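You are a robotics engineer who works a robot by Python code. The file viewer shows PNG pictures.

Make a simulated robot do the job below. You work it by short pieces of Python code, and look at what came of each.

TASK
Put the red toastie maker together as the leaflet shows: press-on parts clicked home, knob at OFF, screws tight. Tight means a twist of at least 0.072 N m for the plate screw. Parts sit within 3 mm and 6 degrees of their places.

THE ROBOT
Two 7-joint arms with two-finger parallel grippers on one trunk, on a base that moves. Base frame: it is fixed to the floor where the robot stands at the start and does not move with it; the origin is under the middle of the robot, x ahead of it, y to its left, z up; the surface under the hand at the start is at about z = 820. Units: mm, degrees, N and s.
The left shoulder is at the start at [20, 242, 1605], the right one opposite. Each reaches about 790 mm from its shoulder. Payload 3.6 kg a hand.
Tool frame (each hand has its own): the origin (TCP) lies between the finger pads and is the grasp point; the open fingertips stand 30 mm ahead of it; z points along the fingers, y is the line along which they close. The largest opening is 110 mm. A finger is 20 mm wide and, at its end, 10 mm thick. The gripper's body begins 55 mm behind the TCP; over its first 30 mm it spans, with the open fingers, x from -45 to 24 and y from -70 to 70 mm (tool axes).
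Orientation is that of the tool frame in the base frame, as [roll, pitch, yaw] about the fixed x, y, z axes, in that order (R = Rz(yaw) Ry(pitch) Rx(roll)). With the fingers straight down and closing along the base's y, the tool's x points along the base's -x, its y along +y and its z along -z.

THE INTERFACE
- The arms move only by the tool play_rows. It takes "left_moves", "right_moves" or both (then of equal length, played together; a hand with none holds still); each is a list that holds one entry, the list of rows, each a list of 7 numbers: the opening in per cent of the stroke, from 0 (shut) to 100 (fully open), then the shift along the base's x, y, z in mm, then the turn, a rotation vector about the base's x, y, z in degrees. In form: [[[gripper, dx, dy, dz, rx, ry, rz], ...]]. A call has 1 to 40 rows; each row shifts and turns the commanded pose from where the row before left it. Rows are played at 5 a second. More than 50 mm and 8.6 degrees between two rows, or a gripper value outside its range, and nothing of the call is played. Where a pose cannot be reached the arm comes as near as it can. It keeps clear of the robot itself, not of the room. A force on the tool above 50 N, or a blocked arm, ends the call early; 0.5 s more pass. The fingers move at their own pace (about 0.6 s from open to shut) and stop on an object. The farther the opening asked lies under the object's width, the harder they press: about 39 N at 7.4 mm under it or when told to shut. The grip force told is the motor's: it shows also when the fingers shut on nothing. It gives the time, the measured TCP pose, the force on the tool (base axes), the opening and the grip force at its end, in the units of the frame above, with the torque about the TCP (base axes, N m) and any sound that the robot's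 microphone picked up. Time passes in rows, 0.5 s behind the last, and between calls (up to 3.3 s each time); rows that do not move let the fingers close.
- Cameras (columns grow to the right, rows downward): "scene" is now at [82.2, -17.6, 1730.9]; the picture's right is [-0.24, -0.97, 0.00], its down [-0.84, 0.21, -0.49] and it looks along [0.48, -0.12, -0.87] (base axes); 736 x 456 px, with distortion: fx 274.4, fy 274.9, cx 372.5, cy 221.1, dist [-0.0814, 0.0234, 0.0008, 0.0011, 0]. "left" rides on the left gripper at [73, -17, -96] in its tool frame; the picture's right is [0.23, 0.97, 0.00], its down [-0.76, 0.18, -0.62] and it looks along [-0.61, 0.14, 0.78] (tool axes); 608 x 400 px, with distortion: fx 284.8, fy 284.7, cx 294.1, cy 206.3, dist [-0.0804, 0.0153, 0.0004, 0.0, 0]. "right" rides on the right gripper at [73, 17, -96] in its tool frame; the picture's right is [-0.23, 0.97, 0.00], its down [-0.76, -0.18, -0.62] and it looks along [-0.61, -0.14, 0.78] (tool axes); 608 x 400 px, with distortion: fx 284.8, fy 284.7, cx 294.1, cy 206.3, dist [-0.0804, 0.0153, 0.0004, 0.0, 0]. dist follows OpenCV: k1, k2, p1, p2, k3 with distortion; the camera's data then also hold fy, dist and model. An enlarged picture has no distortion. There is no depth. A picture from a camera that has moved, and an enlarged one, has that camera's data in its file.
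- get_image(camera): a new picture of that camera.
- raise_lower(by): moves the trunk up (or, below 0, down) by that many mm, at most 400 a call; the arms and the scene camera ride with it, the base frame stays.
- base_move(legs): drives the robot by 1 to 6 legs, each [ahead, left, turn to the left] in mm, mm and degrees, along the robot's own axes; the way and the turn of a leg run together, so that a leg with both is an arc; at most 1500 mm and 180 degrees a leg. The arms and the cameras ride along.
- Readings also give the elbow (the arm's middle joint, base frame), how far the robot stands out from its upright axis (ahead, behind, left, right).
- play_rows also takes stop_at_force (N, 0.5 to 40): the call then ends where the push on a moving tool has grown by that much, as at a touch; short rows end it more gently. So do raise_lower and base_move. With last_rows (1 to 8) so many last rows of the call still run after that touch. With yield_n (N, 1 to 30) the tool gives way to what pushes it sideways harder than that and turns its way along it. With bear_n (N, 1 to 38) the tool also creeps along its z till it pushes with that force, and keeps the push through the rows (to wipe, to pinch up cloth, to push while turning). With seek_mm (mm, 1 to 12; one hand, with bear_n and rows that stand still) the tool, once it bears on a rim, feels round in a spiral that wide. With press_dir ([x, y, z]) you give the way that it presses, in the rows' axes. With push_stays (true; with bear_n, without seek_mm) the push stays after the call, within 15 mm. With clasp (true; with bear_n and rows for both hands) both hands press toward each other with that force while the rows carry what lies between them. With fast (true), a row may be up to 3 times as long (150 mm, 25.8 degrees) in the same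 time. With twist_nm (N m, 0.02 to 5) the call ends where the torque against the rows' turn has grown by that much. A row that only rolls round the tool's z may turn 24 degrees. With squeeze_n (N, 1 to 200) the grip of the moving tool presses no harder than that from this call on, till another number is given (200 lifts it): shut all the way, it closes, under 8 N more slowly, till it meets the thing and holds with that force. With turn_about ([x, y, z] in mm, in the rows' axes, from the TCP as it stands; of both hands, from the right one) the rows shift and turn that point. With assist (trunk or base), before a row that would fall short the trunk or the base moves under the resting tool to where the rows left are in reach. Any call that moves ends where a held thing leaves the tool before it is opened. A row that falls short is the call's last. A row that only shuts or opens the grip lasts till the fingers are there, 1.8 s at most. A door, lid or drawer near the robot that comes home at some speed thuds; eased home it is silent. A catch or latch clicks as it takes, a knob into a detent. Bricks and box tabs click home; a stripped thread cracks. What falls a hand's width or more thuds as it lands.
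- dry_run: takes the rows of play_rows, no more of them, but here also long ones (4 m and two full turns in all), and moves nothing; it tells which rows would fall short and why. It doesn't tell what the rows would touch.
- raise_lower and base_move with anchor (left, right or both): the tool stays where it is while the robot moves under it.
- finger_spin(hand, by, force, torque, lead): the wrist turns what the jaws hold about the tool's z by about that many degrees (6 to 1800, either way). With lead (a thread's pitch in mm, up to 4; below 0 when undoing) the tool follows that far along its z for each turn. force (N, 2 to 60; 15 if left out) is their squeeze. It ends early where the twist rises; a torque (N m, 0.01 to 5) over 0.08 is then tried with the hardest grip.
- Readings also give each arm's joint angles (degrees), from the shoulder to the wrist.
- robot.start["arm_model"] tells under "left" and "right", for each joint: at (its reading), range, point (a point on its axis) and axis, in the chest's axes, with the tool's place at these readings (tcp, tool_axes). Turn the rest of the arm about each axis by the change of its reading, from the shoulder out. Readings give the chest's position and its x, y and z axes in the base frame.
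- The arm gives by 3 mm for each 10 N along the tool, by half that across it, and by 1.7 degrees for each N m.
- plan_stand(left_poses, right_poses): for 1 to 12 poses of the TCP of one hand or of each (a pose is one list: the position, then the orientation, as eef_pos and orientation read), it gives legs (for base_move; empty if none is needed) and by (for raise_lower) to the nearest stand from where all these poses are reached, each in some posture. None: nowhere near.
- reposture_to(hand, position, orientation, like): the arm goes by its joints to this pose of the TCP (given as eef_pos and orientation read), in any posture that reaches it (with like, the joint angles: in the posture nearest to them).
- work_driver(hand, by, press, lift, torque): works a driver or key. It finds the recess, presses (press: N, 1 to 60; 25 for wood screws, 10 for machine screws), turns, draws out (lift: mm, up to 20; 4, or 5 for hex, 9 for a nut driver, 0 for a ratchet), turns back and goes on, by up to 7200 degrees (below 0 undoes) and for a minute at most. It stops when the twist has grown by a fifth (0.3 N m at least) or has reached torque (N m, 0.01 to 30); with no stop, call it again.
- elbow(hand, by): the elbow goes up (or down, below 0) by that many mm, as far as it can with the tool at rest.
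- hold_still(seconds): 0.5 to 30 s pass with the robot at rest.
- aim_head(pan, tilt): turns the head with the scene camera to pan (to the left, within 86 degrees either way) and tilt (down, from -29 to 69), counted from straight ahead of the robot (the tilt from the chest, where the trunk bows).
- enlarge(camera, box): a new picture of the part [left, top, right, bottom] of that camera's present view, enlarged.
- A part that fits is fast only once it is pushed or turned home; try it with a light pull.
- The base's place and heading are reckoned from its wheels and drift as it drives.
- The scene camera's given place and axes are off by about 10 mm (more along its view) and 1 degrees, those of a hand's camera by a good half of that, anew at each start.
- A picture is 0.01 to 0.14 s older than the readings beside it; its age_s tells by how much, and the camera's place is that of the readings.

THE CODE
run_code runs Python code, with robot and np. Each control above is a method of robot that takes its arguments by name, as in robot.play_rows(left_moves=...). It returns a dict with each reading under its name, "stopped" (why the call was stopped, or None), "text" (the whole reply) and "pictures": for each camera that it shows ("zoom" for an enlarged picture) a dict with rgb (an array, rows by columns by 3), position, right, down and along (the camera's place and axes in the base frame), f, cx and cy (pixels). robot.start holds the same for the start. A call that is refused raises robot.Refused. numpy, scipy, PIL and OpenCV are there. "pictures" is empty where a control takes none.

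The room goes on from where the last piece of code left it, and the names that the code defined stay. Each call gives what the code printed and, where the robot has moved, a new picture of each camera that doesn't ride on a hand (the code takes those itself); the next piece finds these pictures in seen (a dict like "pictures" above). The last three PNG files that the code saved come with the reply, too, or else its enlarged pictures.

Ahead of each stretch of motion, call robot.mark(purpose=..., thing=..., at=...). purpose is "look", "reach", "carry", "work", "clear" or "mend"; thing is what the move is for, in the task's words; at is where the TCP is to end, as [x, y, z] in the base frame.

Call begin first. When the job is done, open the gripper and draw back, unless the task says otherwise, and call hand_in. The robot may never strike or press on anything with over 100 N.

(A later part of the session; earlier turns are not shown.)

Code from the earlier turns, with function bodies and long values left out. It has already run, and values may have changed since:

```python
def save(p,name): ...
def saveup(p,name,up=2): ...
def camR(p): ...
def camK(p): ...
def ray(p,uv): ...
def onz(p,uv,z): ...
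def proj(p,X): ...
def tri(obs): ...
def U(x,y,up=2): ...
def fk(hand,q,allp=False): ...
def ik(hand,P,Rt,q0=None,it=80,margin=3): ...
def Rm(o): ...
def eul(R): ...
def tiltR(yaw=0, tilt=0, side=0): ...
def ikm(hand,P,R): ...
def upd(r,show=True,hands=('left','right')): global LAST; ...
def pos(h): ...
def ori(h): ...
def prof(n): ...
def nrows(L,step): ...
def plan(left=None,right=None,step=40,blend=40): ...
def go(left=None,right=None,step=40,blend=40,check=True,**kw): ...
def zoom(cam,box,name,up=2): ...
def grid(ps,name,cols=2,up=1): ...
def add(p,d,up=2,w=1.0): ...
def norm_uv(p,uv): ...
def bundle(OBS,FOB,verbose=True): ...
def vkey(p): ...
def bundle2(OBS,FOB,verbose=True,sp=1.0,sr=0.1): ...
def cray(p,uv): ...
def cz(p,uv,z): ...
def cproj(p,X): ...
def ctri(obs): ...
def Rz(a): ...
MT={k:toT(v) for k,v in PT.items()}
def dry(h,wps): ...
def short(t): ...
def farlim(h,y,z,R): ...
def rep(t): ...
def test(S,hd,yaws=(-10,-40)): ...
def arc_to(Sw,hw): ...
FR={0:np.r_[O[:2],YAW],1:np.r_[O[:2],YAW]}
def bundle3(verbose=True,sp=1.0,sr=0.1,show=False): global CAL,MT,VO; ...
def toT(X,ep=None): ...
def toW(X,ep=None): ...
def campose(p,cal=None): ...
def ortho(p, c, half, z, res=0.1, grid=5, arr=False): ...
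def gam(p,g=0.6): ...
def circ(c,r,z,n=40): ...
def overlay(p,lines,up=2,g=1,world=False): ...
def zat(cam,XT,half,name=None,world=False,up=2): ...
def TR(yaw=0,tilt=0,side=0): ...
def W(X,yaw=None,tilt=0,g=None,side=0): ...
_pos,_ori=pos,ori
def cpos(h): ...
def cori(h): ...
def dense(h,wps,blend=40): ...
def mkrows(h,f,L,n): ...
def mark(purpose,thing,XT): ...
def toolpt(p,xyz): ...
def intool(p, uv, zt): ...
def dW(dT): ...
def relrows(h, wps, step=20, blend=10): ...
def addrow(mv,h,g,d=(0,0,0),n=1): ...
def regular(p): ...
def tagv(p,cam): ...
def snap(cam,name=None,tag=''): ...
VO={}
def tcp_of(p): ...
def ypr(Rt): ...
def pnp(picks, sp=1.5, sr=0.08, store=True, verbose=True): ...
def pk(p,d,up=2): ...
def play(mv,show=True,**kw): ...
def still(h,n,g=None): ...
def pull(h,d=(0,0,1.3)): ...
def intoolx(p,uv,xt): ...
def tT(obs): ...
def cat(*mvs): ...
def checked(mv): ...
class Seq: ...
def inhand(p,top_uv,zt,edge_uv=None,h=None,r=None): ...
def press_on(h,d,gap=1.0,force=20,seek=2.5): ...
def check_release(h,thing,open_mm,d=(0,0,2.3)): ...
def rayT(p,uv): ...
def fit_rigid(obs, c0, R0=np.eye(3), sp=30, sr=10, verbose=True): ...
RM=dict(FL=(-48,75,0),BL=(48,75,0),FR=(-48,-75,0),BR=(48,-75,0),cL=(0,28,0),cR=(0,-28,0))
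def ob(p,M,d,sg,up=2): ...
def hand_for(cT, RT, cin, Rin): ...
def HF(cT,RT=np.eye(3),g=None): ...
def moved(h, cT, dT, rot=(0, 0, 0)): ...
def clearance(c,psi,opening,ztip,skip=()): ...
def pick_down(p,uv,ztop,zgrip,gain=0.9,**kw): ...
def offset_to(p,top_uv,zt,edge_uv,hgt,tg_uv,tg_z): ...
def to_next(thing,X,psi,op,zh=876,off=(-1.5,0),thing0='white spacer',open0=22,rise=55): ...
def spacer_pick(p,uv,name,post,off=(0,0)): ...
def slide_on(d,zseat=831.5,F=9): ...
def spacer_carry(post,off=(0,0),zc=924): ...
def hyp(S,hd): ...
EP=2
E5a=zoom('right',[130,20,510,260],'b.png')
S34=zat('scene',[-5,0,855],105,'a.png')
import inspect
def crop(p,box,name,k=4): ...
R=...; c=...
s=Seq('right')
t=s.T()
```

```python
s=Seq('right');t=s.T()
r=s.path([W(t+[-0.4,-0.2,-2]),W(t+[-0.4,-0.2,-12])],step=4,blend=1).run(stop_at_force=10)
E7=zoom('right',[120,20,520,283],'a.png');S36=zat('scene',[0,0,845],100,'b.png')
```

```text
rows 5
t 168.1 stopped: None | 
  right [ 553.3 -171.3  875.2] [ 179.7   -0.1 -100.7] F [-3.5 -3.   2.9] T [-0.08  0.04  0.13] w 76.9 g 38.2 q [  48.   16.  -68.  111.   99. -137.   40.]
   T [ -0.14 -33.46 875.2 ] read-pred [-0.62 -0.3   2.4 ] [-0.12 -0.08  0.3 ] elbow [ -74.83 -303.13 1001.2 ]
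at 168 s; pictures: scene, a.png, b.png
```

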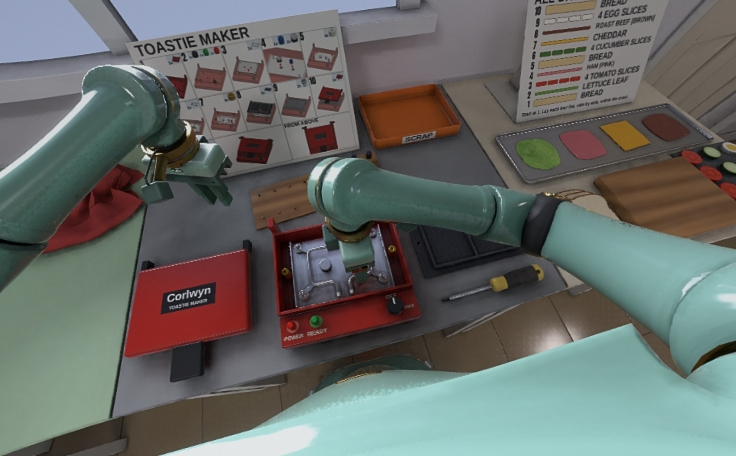

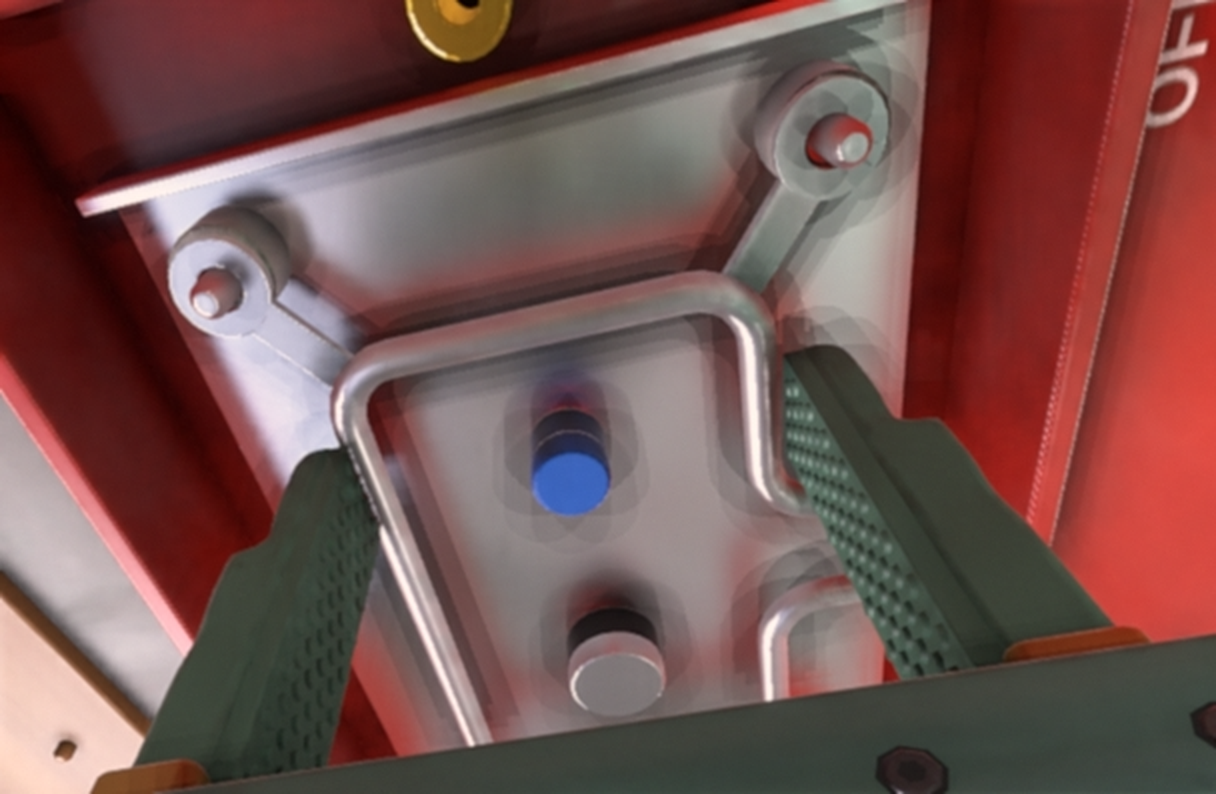

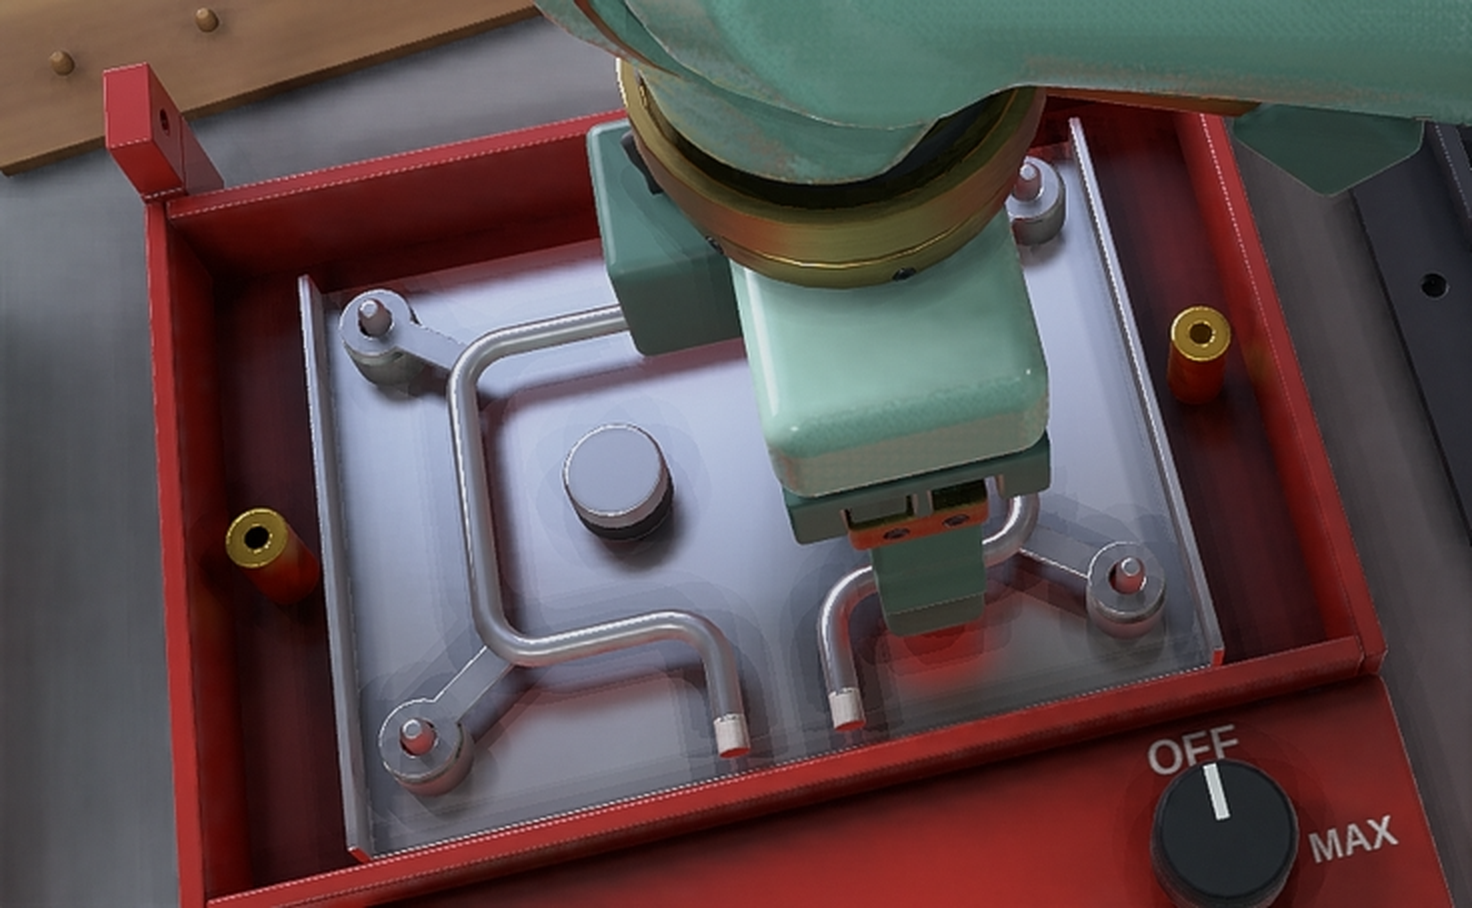

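```python
mark('clear','heating element',[0,-33,915])
Seq('right').grip(87).run(check=False,show=False)
b=MT['b4'];mark('reach','brass collar',[b[0],b[1],857.5])
s=Seq('right');t=s.T()
r=s.path([W(t+[0,0,28],90,0,87),W([45,-48,938],72,0,66),W([b[0]-22,b[1]+8,925],12,0,28),W([b[0]-1,b[1],884],7,0,26)],step=36,blend=25).run()
B4=zoom('right',[205,50,425,230],'a.png');S37=zat('scene',[0,0,845],100,'b.png')
```

```text
rows 1
rows 18
t 173.8 stopped: None | 
  right [ 741.1 -291.   884.2] [-179.8   -0.2  176.4] F [0.2 0.9 0.7] T [-0.02  0.    0.01] w 25.6 g 0.1 q [  64.   14.  -59.   68.   92. -118.   75.]
   T [ 206.9  -115.52  884.2 ] read-pred [-1.11  1.25  0.2 ] [-0.19  0.21  0.29] elbow [ -19.57 -295.55 1065.  ]
at 174 s; pictures: scene, a.png, b.png
```

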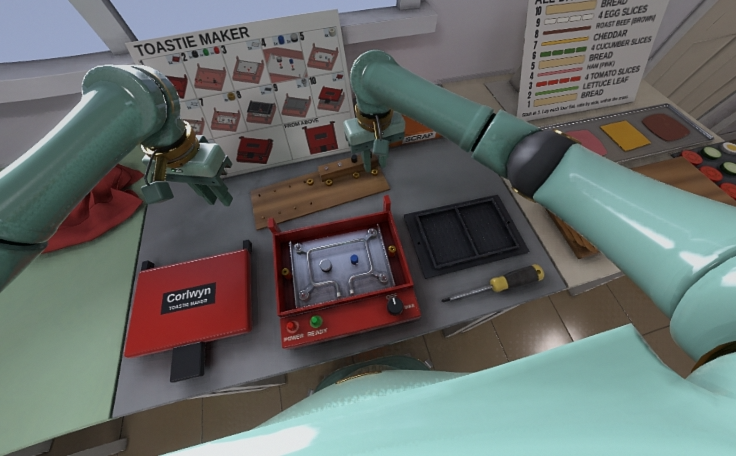

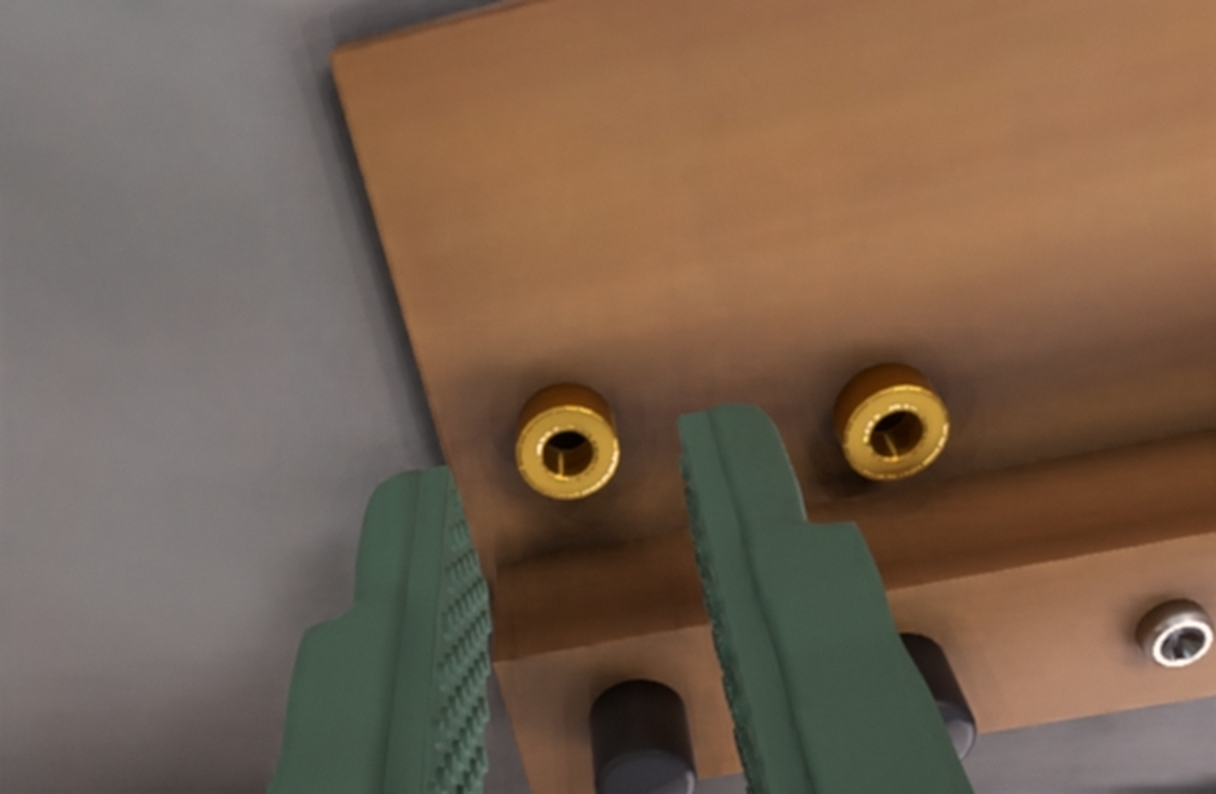

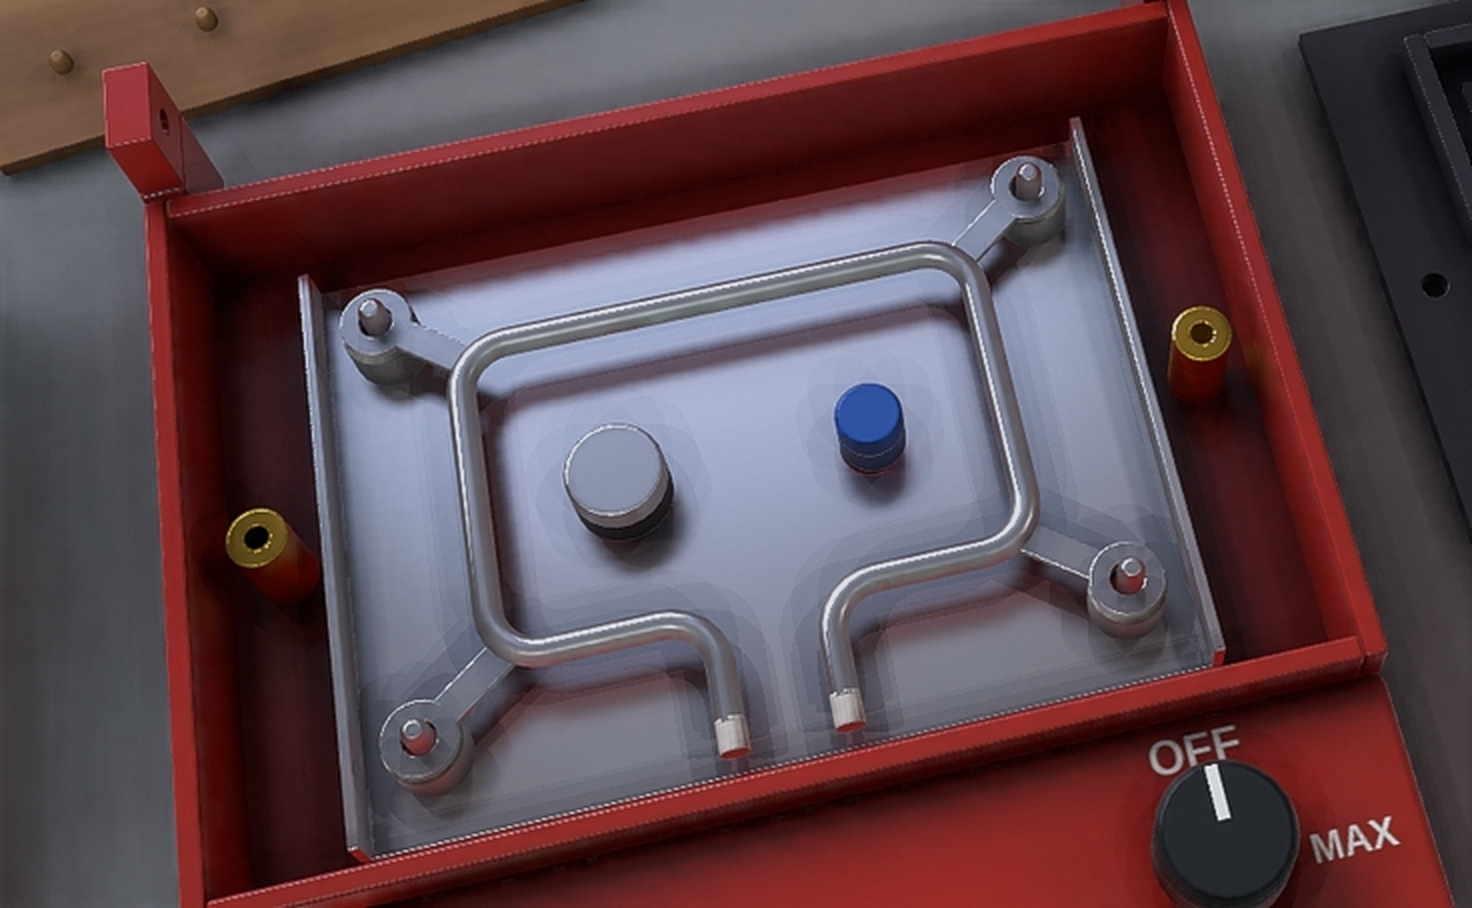

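```python
pnp(pk(B4,{'b4':(568,452),'b3':(895,432),'s2':(1181,641)}))
print(tcp_of(B4)[0],ypr(tcp_of(B4)[1]))
pick_down(B4,U(568,452),833.8,857.5)
B4b=zoom('right',[225,70,395,220],'a.png')
```

```text
pnp [-0.01  0.01  0.01 -0.23  0.12 -0.43] res [-0.4  0.2  0.7  0.2 -0.2 -0.6]
[ 207.1  -115.65  883.61] [ 7.27 -0.12 -0.35]
part [ 208.99 -116.7   833.8 ] tcp [ 207.1  -115.65  883.61] d [  1.7   -0.95 -26.11]
rows 5
t 175.4 stopped: None | 
  right [ 742.1 -291.9  858.3] [-179.8   -0.2  176.4] F [-0.1 -0.2 -0.6] T [ 0.02 -0.01  0.05] w 12.6 g 39.0 q [  62.   13.  -59.   64.   87. -113.   70.]
   T [ 208.05 -116.22  858.3 ] read-pred [-1.66  1.5   0.41] [-0.19  0.21  0.29] elbow [ -22.11 -287.08 1056.  ]
at 175 s; pictures: scene, a.png
```

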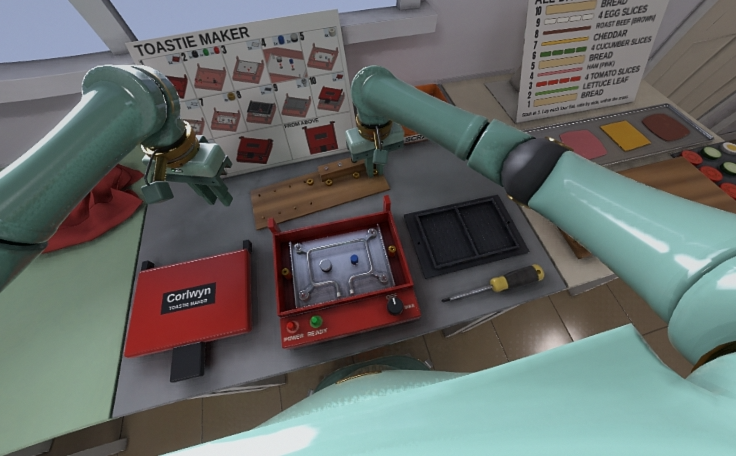

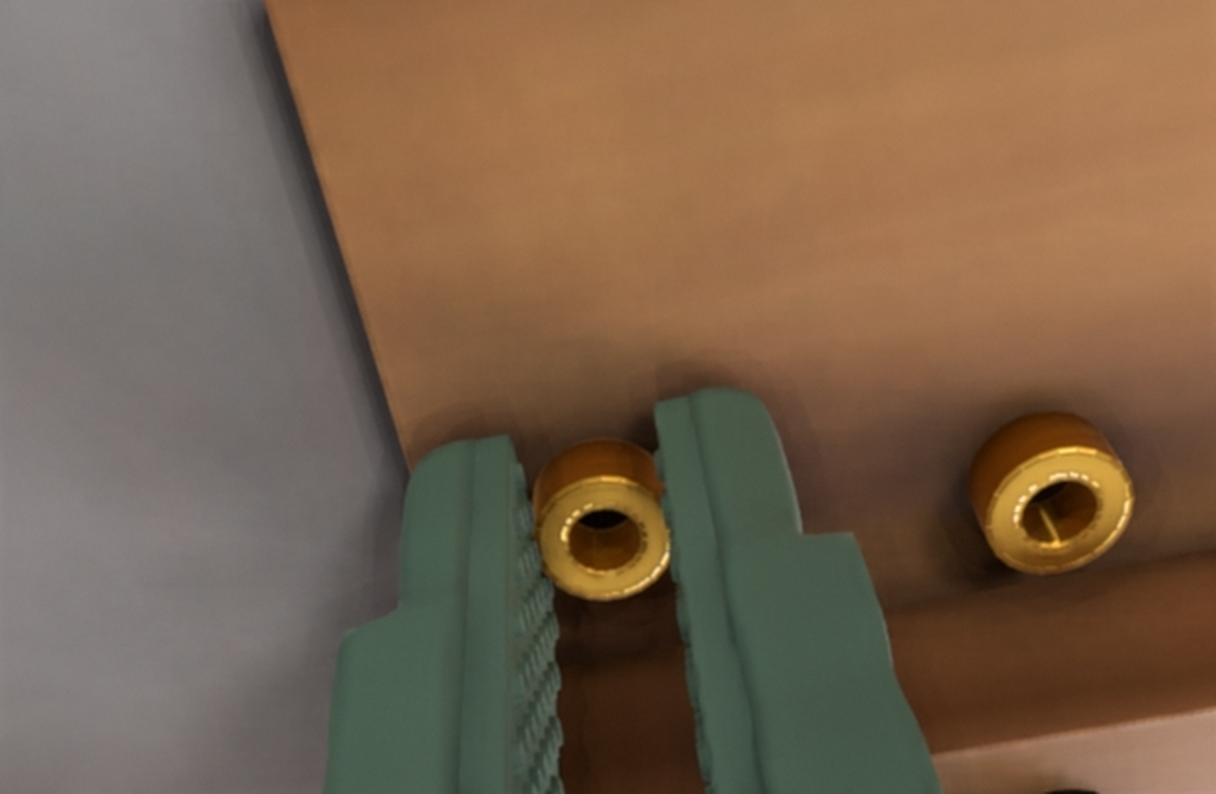

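```python
ZT=858.0-833.8
print(inhand(B4b,U(604,539),ZT,U(601,439),8))
mark('carry','brass collar',[48,-75,878])
s=Seq('right');t=s.T()
r=s.path([W(t+[-2,0,30],7),W([170,-100,928],25),W([66,-77,928],82),W([48,-75,902],90)],step=36,blend=25).run()
C1=zoom('right',[225,70,395,220],'a.png')
```

```text
top [-0.51 -0.13 24.2 ] bottom edge dist 6.68
[-0.51 -0.13 24.2 ]
rows 17
t 179.4 stopped: None | 
  right [ 591.7 -219.   901.6] [-179.6    0.1 -100.9] F [ 0.5 -0.4  0.1] T [0.01 0.   0.01] w 12.3 g 38.6 q [  53.   22.  -64.  110.  104. -136.   34.]
   T [ 46.59 -73.05 901.6 ] read-pred [-1.41  1.95 -0.4 ] [ 0.02 -0.41 -0.01] elbow [ -62.61 -335.4  1027.9 ]
at 179 s; pictures: scene, a.png
```

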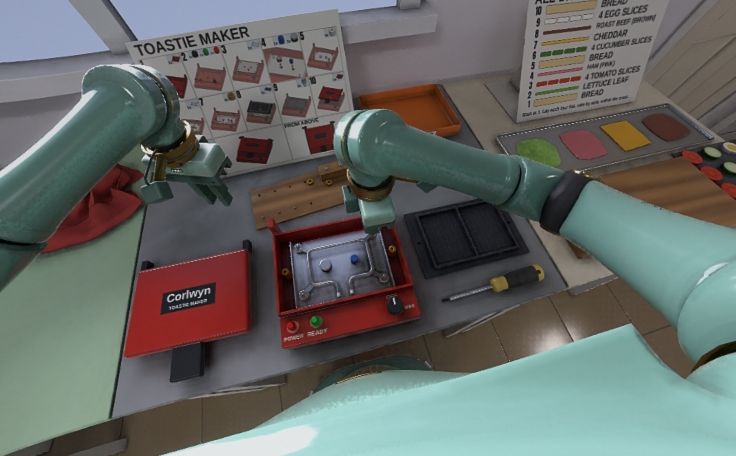

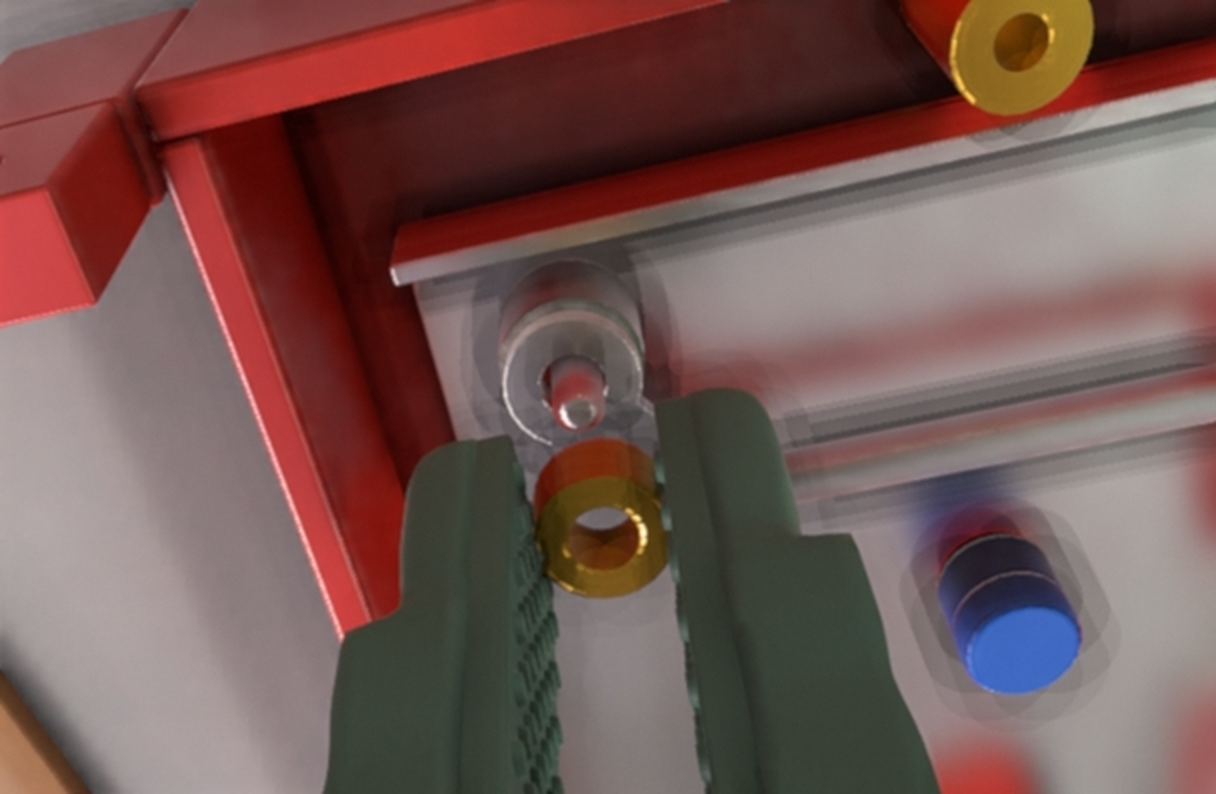

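```python
pnp(pk(C1,{'postBR':(578,413),'bossR':(1021,42),'bluetop':(1022,649)}))
d=offset_to(C1,U(603,537),ZT,U(600,438),8,U(578,413),853)
```

```text
pnp [-0.02  0.01 -0.08 -1.19 -0.98 -0.87] res [-0.  -0.4  2.   0.2 -1.5  0.1]
top [-0.26 -0.18 24.2 ] bottom edge dist 6.56
tcp [ 46.07 -73.43 900.62] [89.94  0.43  0.14] cmd [ 48. -75. 902.] part [ 46.49 -73.09 868.42] target [ 47.94 -74.99 853.  ] d [  1.45  -1.9  -15.42]
at 179 s; pictures: none, as the robot has not moved
```

```python
mark('work','brass collar',[48,-75,878])
r=press_on('right',[1.2,-1.7,-15.4-2])
print(r['text'][:600])
C1b=zoom('right',[225,70,395,220],'a.png')
```

```text
rows 2
t 180.3 stopped: None | 
  right [ 590.7 -222.9  885.3] [-179.6    0.1 -100.9] F [-0.4 -0.2  0.1] T [ 0.03 -0.03  0.  ] w 12.3 g 38.6 q [  49.   22.  -62.  108.  100. -136.   30.]
   T [ 46.34 -77.06 885.3 ] read-pred [-2.86 -0.36 -0.3 ] [ 0.02 -0.41 -0.01] elbow [ -74.18 -335.08 1012.1 ]
t 187.2 stopped: stopped in row 5 (right hand): it sank and bears again, or is held from two sides; the commanded pose is now the measured one | the right tool went since the first touch: [-0.2, -3.9, -0.6]
  right [ 591.4 -225.6  876.9] [-179.5    1.3 -101.3] F [ 0.2 -0.4  1.9] T [ 0.03 -0.04 -0.01] w 12.0 g 39.3 q [  48.   22.  -61.  108.   97. -132.   27.]
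   T [ 47.54 -79.58 876.9 ] read-pred [-1.66 -2.88 -8.7 ] [ 1.18 -0.74 -0.41] elbow [ -81.61 -336.71 1007.2 ]
clock: 187.2
left_eef_pos: [732.5, 29.1, 949.1]
left_orientation: [-179.8, 0.1, 149.0]
left_force: [-0.2, -1.0, 0.6]
left_mean force: [-0.01, -0.01, -0.05]
left_wrist_torque: [-0.04, -0.02, 0.01]
left_gripper_width: 21.6
left_grip_force: 0.1
left_joint angles: [63.6, 35.5, -58.5, 97.8, 111.2, -129.0, 77.7]
left_elbow: [579.1, 271.3, 1086.7]
right_eef_pos: [591.4, -225.6, 876.9]
right_orientation: [-179.5, 1.3, -101.3]
right_force: [0.2, -0.4, 1.9]
right_mean force: [1.45, -0.06, 7.11]
right_wrist_torque: [0.03, -0.04, -0.01]
right_gripper_width: 12.0
right_grip_force: 39.3
right_joint angles:
at 187 s; pictures: scene, a.png
```

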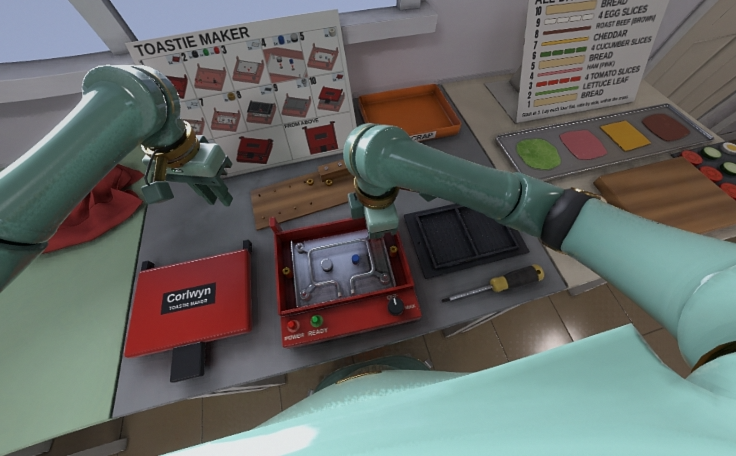

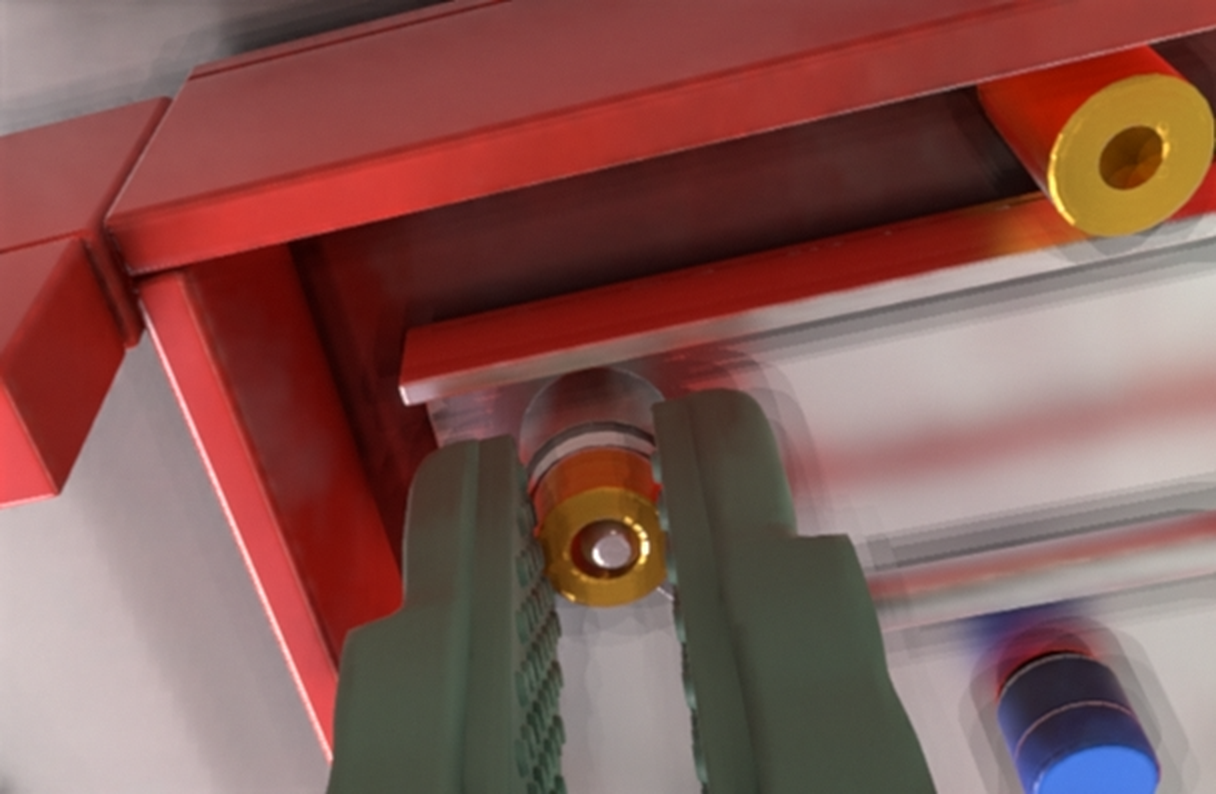

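```python
print(r['text'][600:])
L1=zoom('scene',[165,45,265,135],'a.png');L2=zoom('scene',[245,30,345,125],'b.png');S38=zat('scene',[0,0,845],125,'c.png')
```

```text
[47.7, 22.5, -61.0, 108.1, 96.6, -132.3, 26.8]
right_elbow: [416.0, -453.7, 1007.2]
the right tool went since the first touch: [-0.2, -3.9, -0.6]
trunk travel left (down, up): [-337.0, 426.0]
robot x, y, heading: [214.8, -73.8, -10.3]
stands out: [545.0, 309.0, 480.0, 406.0]
chest position: [256.2, -82.3, 1222.7]
chest axes: [[0.9766, -0.1806, -0.117], [0.1818, 0.9833, -0.0001], [0.1151, -0.0212, 0.9931]]
head pan, tilt: [-13.7, 60.4]
at 187 s; pictures: a.png, b.png, c.png
```

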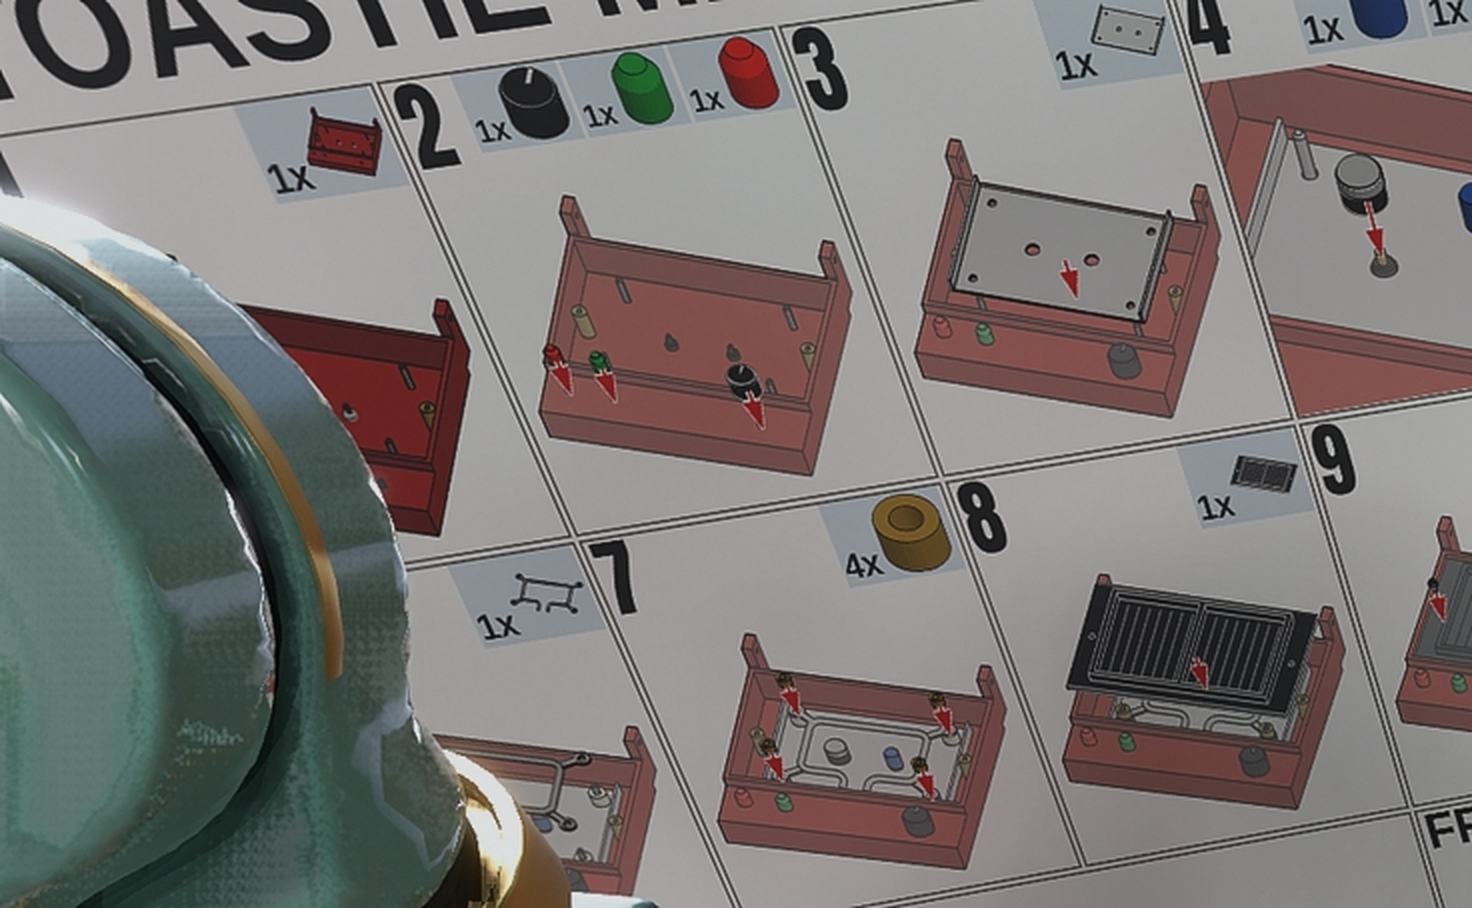

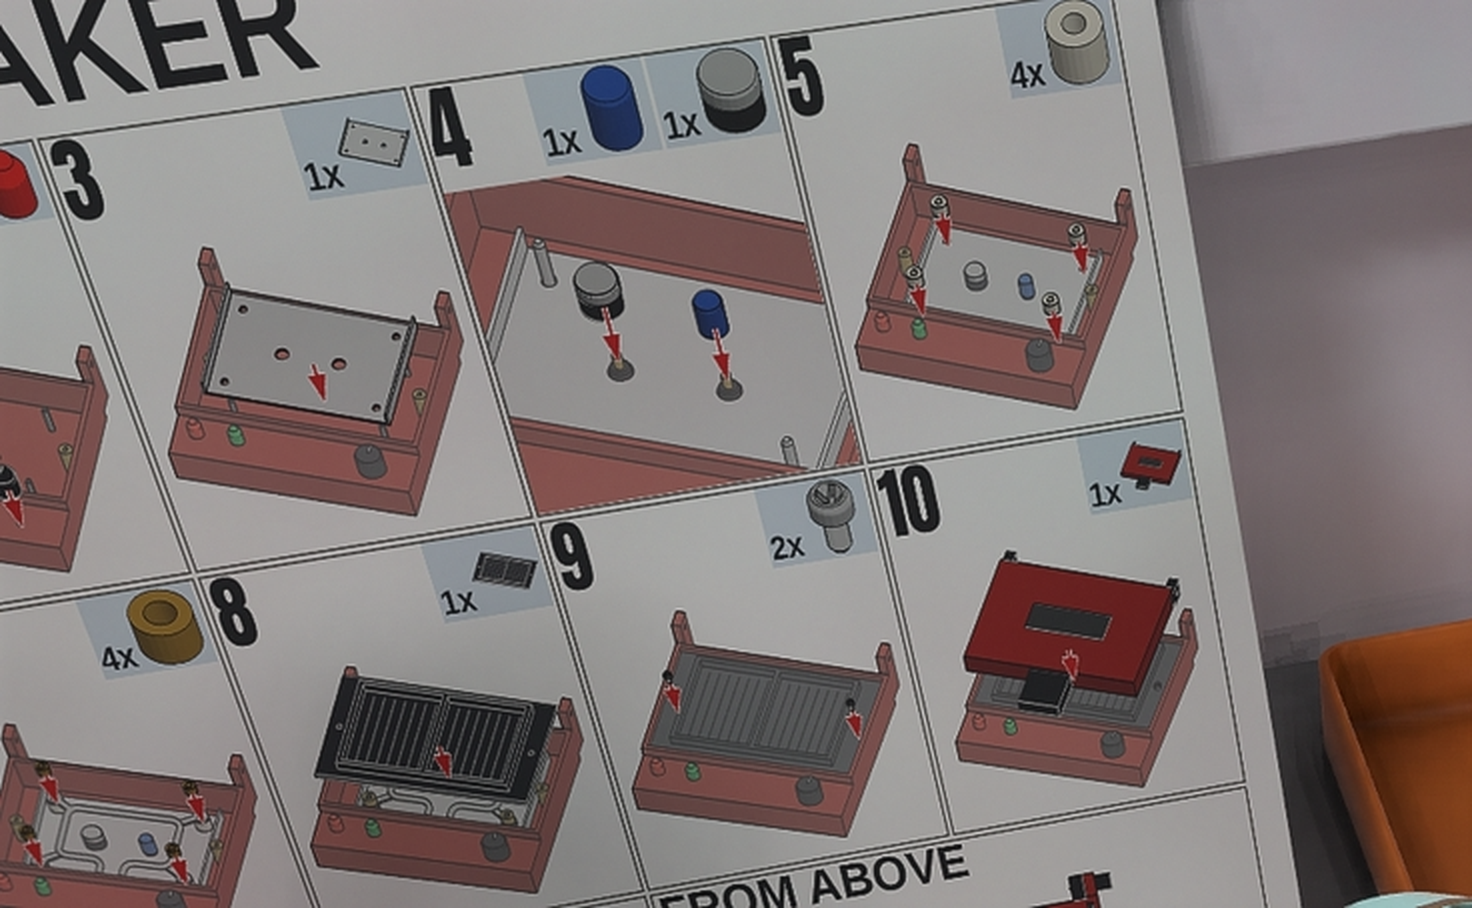

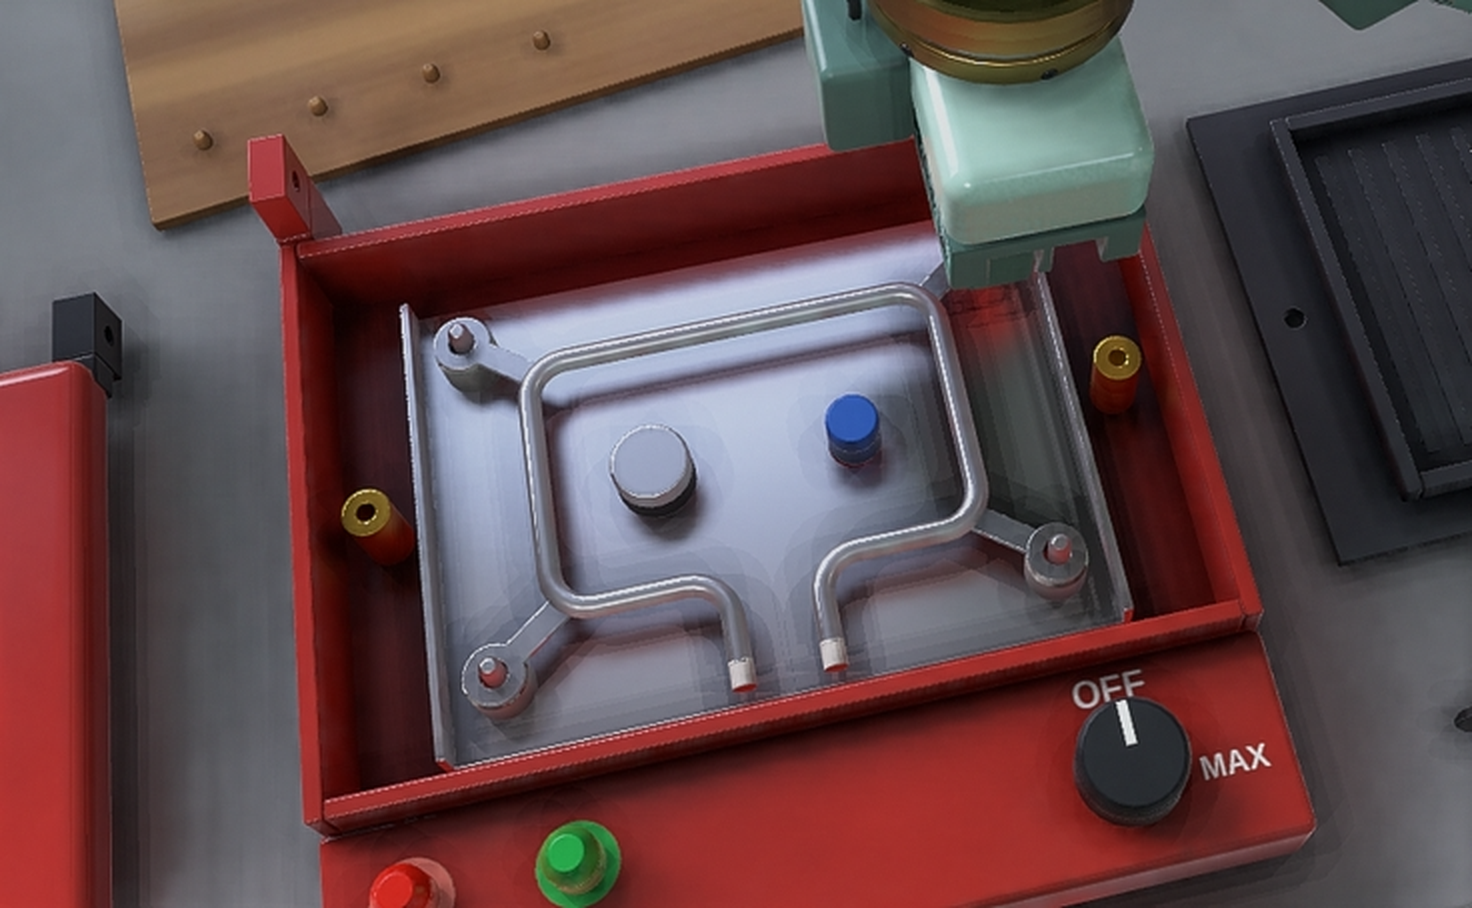

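```python
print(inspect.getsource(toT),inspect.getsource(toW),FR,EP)
print(VO.get(vkey(S37)),VO.get(vkey(S38)),VO.get(vkey(S34)))
pnp(pk(S37,{'peg4':(61,59),'peg5':(205,16),'plholeL':(1435,285),'bossL':(257,537),'bossR':(1201,333),'postBL':(370,308),'postFL':(411,732),'postFR':(1130,568),'postBR':(1027,173)}))
st={'peg4':(202,137),'peg5':(317,103),'peg6':(430,71),'peg7':(541,38),'plholeL':(1294,318)}
pnp(pk(S38,st))
bp={'bossL':(365,511),'bossR':(1117,357),'postFL':(487,667),'postFR':(1058,544),'postBL':(457,332),'knobtop':(1134,752)}
A=[];B=[]
for k,v in bp.items():
    X=toT(cz(S38,U(*v),MT[k][2]));print(k,X-MT[k]);A.append(MT[k][:2]);B.append(X[:2])
def fit2(A,B):
    A=np.array(A);B=np.array(B);a=A-A.mean(0);b=B-B.mean(0);th=np.arctan2((a[:,0]*b[:,1]-a[:,1]*b[:,0]).sum(),(a*b).sum());R=Rz(np.degrees(th))[:2,:2];t=B.mean(0)-R@A.mean(0)
    print('shift',t,'yaw',np.degrees(th),'res',np.linalg.norm(A@R.T+t-B,axis=1).round(1));return t,np.degrees(th)
fit2(A,B)
```

```text
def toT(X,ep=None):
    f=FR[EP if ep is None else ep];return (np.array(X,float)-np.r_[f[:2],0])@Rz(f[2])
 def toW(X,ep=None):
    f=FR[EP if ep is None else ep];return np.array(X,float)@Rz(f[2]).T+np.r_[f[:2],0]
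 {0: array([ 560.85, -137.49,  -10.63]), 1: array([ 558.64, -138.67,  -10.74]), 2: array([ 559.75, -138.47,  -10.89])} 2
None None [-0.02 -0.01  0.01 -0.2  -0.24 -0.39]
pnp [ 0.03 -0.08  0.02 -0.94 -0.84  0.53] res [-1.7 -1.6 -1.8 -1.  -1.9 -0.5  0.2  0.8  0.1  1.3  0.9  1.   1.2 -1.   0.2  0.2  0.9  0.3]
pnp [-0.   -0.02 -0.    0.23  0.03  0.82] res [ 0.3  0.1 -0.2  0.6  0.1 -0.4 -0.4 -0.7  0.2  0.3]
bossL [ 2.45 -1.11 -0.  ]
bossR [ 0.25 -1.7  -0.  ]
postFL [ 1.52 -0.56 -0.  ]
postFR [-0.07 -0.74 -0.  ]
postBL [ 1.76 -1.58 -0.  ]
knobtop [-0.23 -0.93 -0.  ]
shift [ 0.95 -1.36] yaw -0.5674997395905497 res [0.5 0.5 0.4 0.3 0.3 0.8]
at 187 s; pictures: none, as the robot has not moved
```

```python
pnp(pk(S37,{'peg4':(61,59),'peg5':(205,16),'plholeL':(1435,285)}))
pnp(pk(S38,{k:st[k] for k in('peg4','peg5','plholeL')}))
b0={'bossL':(257,537),'bossR':(1201,333),'postBL':(370,308),'postFL':(411,732),'postFR':(1130,568)}
A=[toT(cz(S37,U(*v),MT[k][2]))[:2] for k,v in b0.items()];B=[toT(cz(S38,U(*bp[k]),MT[k][2]))[:2] for k in b0]
print(np.array(B)-np.array(A));sh,th=fit2(A,B)
pnp(pk(C1b,{'postBR':(610,549),'bossR':(1131,158)}));print(tcp_of(C1b)[0],ypr(tcp_of(C1b)[1]))
```

```text
pnp [ 0.01 -0.03 -0.02  0.24  0.07  0.92] res [-0.  -0.5 -0.1  0.1  0.1  0.3]
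pnp [ 0.   -0.02  0.    0.24  0.    0.69] res [ 0.1 -0.3 -0.4  0.2  0.2 -0. ]
[[ 1.3  -2.01]
 [-0.98 -2.3 ]
 [ 0.42 -2.65]
 [ 0.94 -1.88]
 [-0.84 -1.55]]
shift [ 0.   -2.17] yaw -0.590987436924949 res [0.3 0.2 0.4 0.2 0.1]
pnp [ 0.01 -0.02  0.04 -0.07  1.92 -0.1 ] res [ 0.9  1.  -0.8 -0.9]
[ 48.06 -77.22 876.54] [89.64  0.55  1.38]
at 187 s; pictures: none, as the robot has not moved
```

```python
BASEPTS=[k for k in MT if k.startswith(('boss','lug','pin','post')) or k in('power','ready','shaft','knobtop','bluetop','thtop')]
def shift_frame(sh,th):
    global EP
    o=toW(np.r_[sh,0]);old=EP;FR[old+1]=np.array([o[0],o[1],FR[old][2]+th]);EP=old+1
    for k in MT:
        if k not in BASEPTS: MT[k]=toT(toW(MT[k],old),EP)
shift_frame(sh,th);print(FR,EP,{k:MT[k].round(1) for k in('b1','b2','b3','s1','s2','p1','p2','plholeL')})
mark('work','brass collar',toT(cpos('right')))
r=play(still('right',7),bear_n=32)
print([l for l in r['text'].split('\n') if 'mean' in l or 'sound' in l or 'snap' in l])
C1c=zoom('right',[225,70,395,220],'a.png')
```

```text
{0: array([ 560.85, -137.49,  -10.63]), 1: array([ 558.64, -138.67,  -10.74]), 2: array([ 559.75, -138.47,  -10.89]), 3: array([ 559.35, -140.6 ,  -11.48])} 3 {'b1': array([216.1,  40.8, 833.6]), 'b2': array([204. ,  -2.5, 833.3]), 'b3': array([211.1, -68.2, 833.8]), 's1': array([230.1,  -2.1, 854. ]), 's2': array([234.1, -33.8, 854.1]), 'p1': array([238.4, -69. , 864.6]), 'p2': array([ 243.5, -105. ,  864.9]), 'plholeL': array([  13.7, -161.8,  824.9])}
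t 188.8 stopped: None | 
  right [ 591.9 -226.8  875. ] [-179.4    1.4 -101.2] F [-5.4 -4.5 29.9] T [-0.04  0.22  0.04] w 12.0 g 39.0 q [  47.   22.  -61.  107.   96. -132.   26.]
   T [ 49.06 -78.   875.  ] read-pred [ 0.73 -1.08 -1.9 ] [ 0.08 -0.12  0.1 ] elbow [ -75.91 -336.35 1003.2 ]
['left_mean force: [0.1, 0.02, 0.21]', 'right_mean force: [-3.77, -3.3, 25.82]']
at 189 s; pictures: scene, a.png
```

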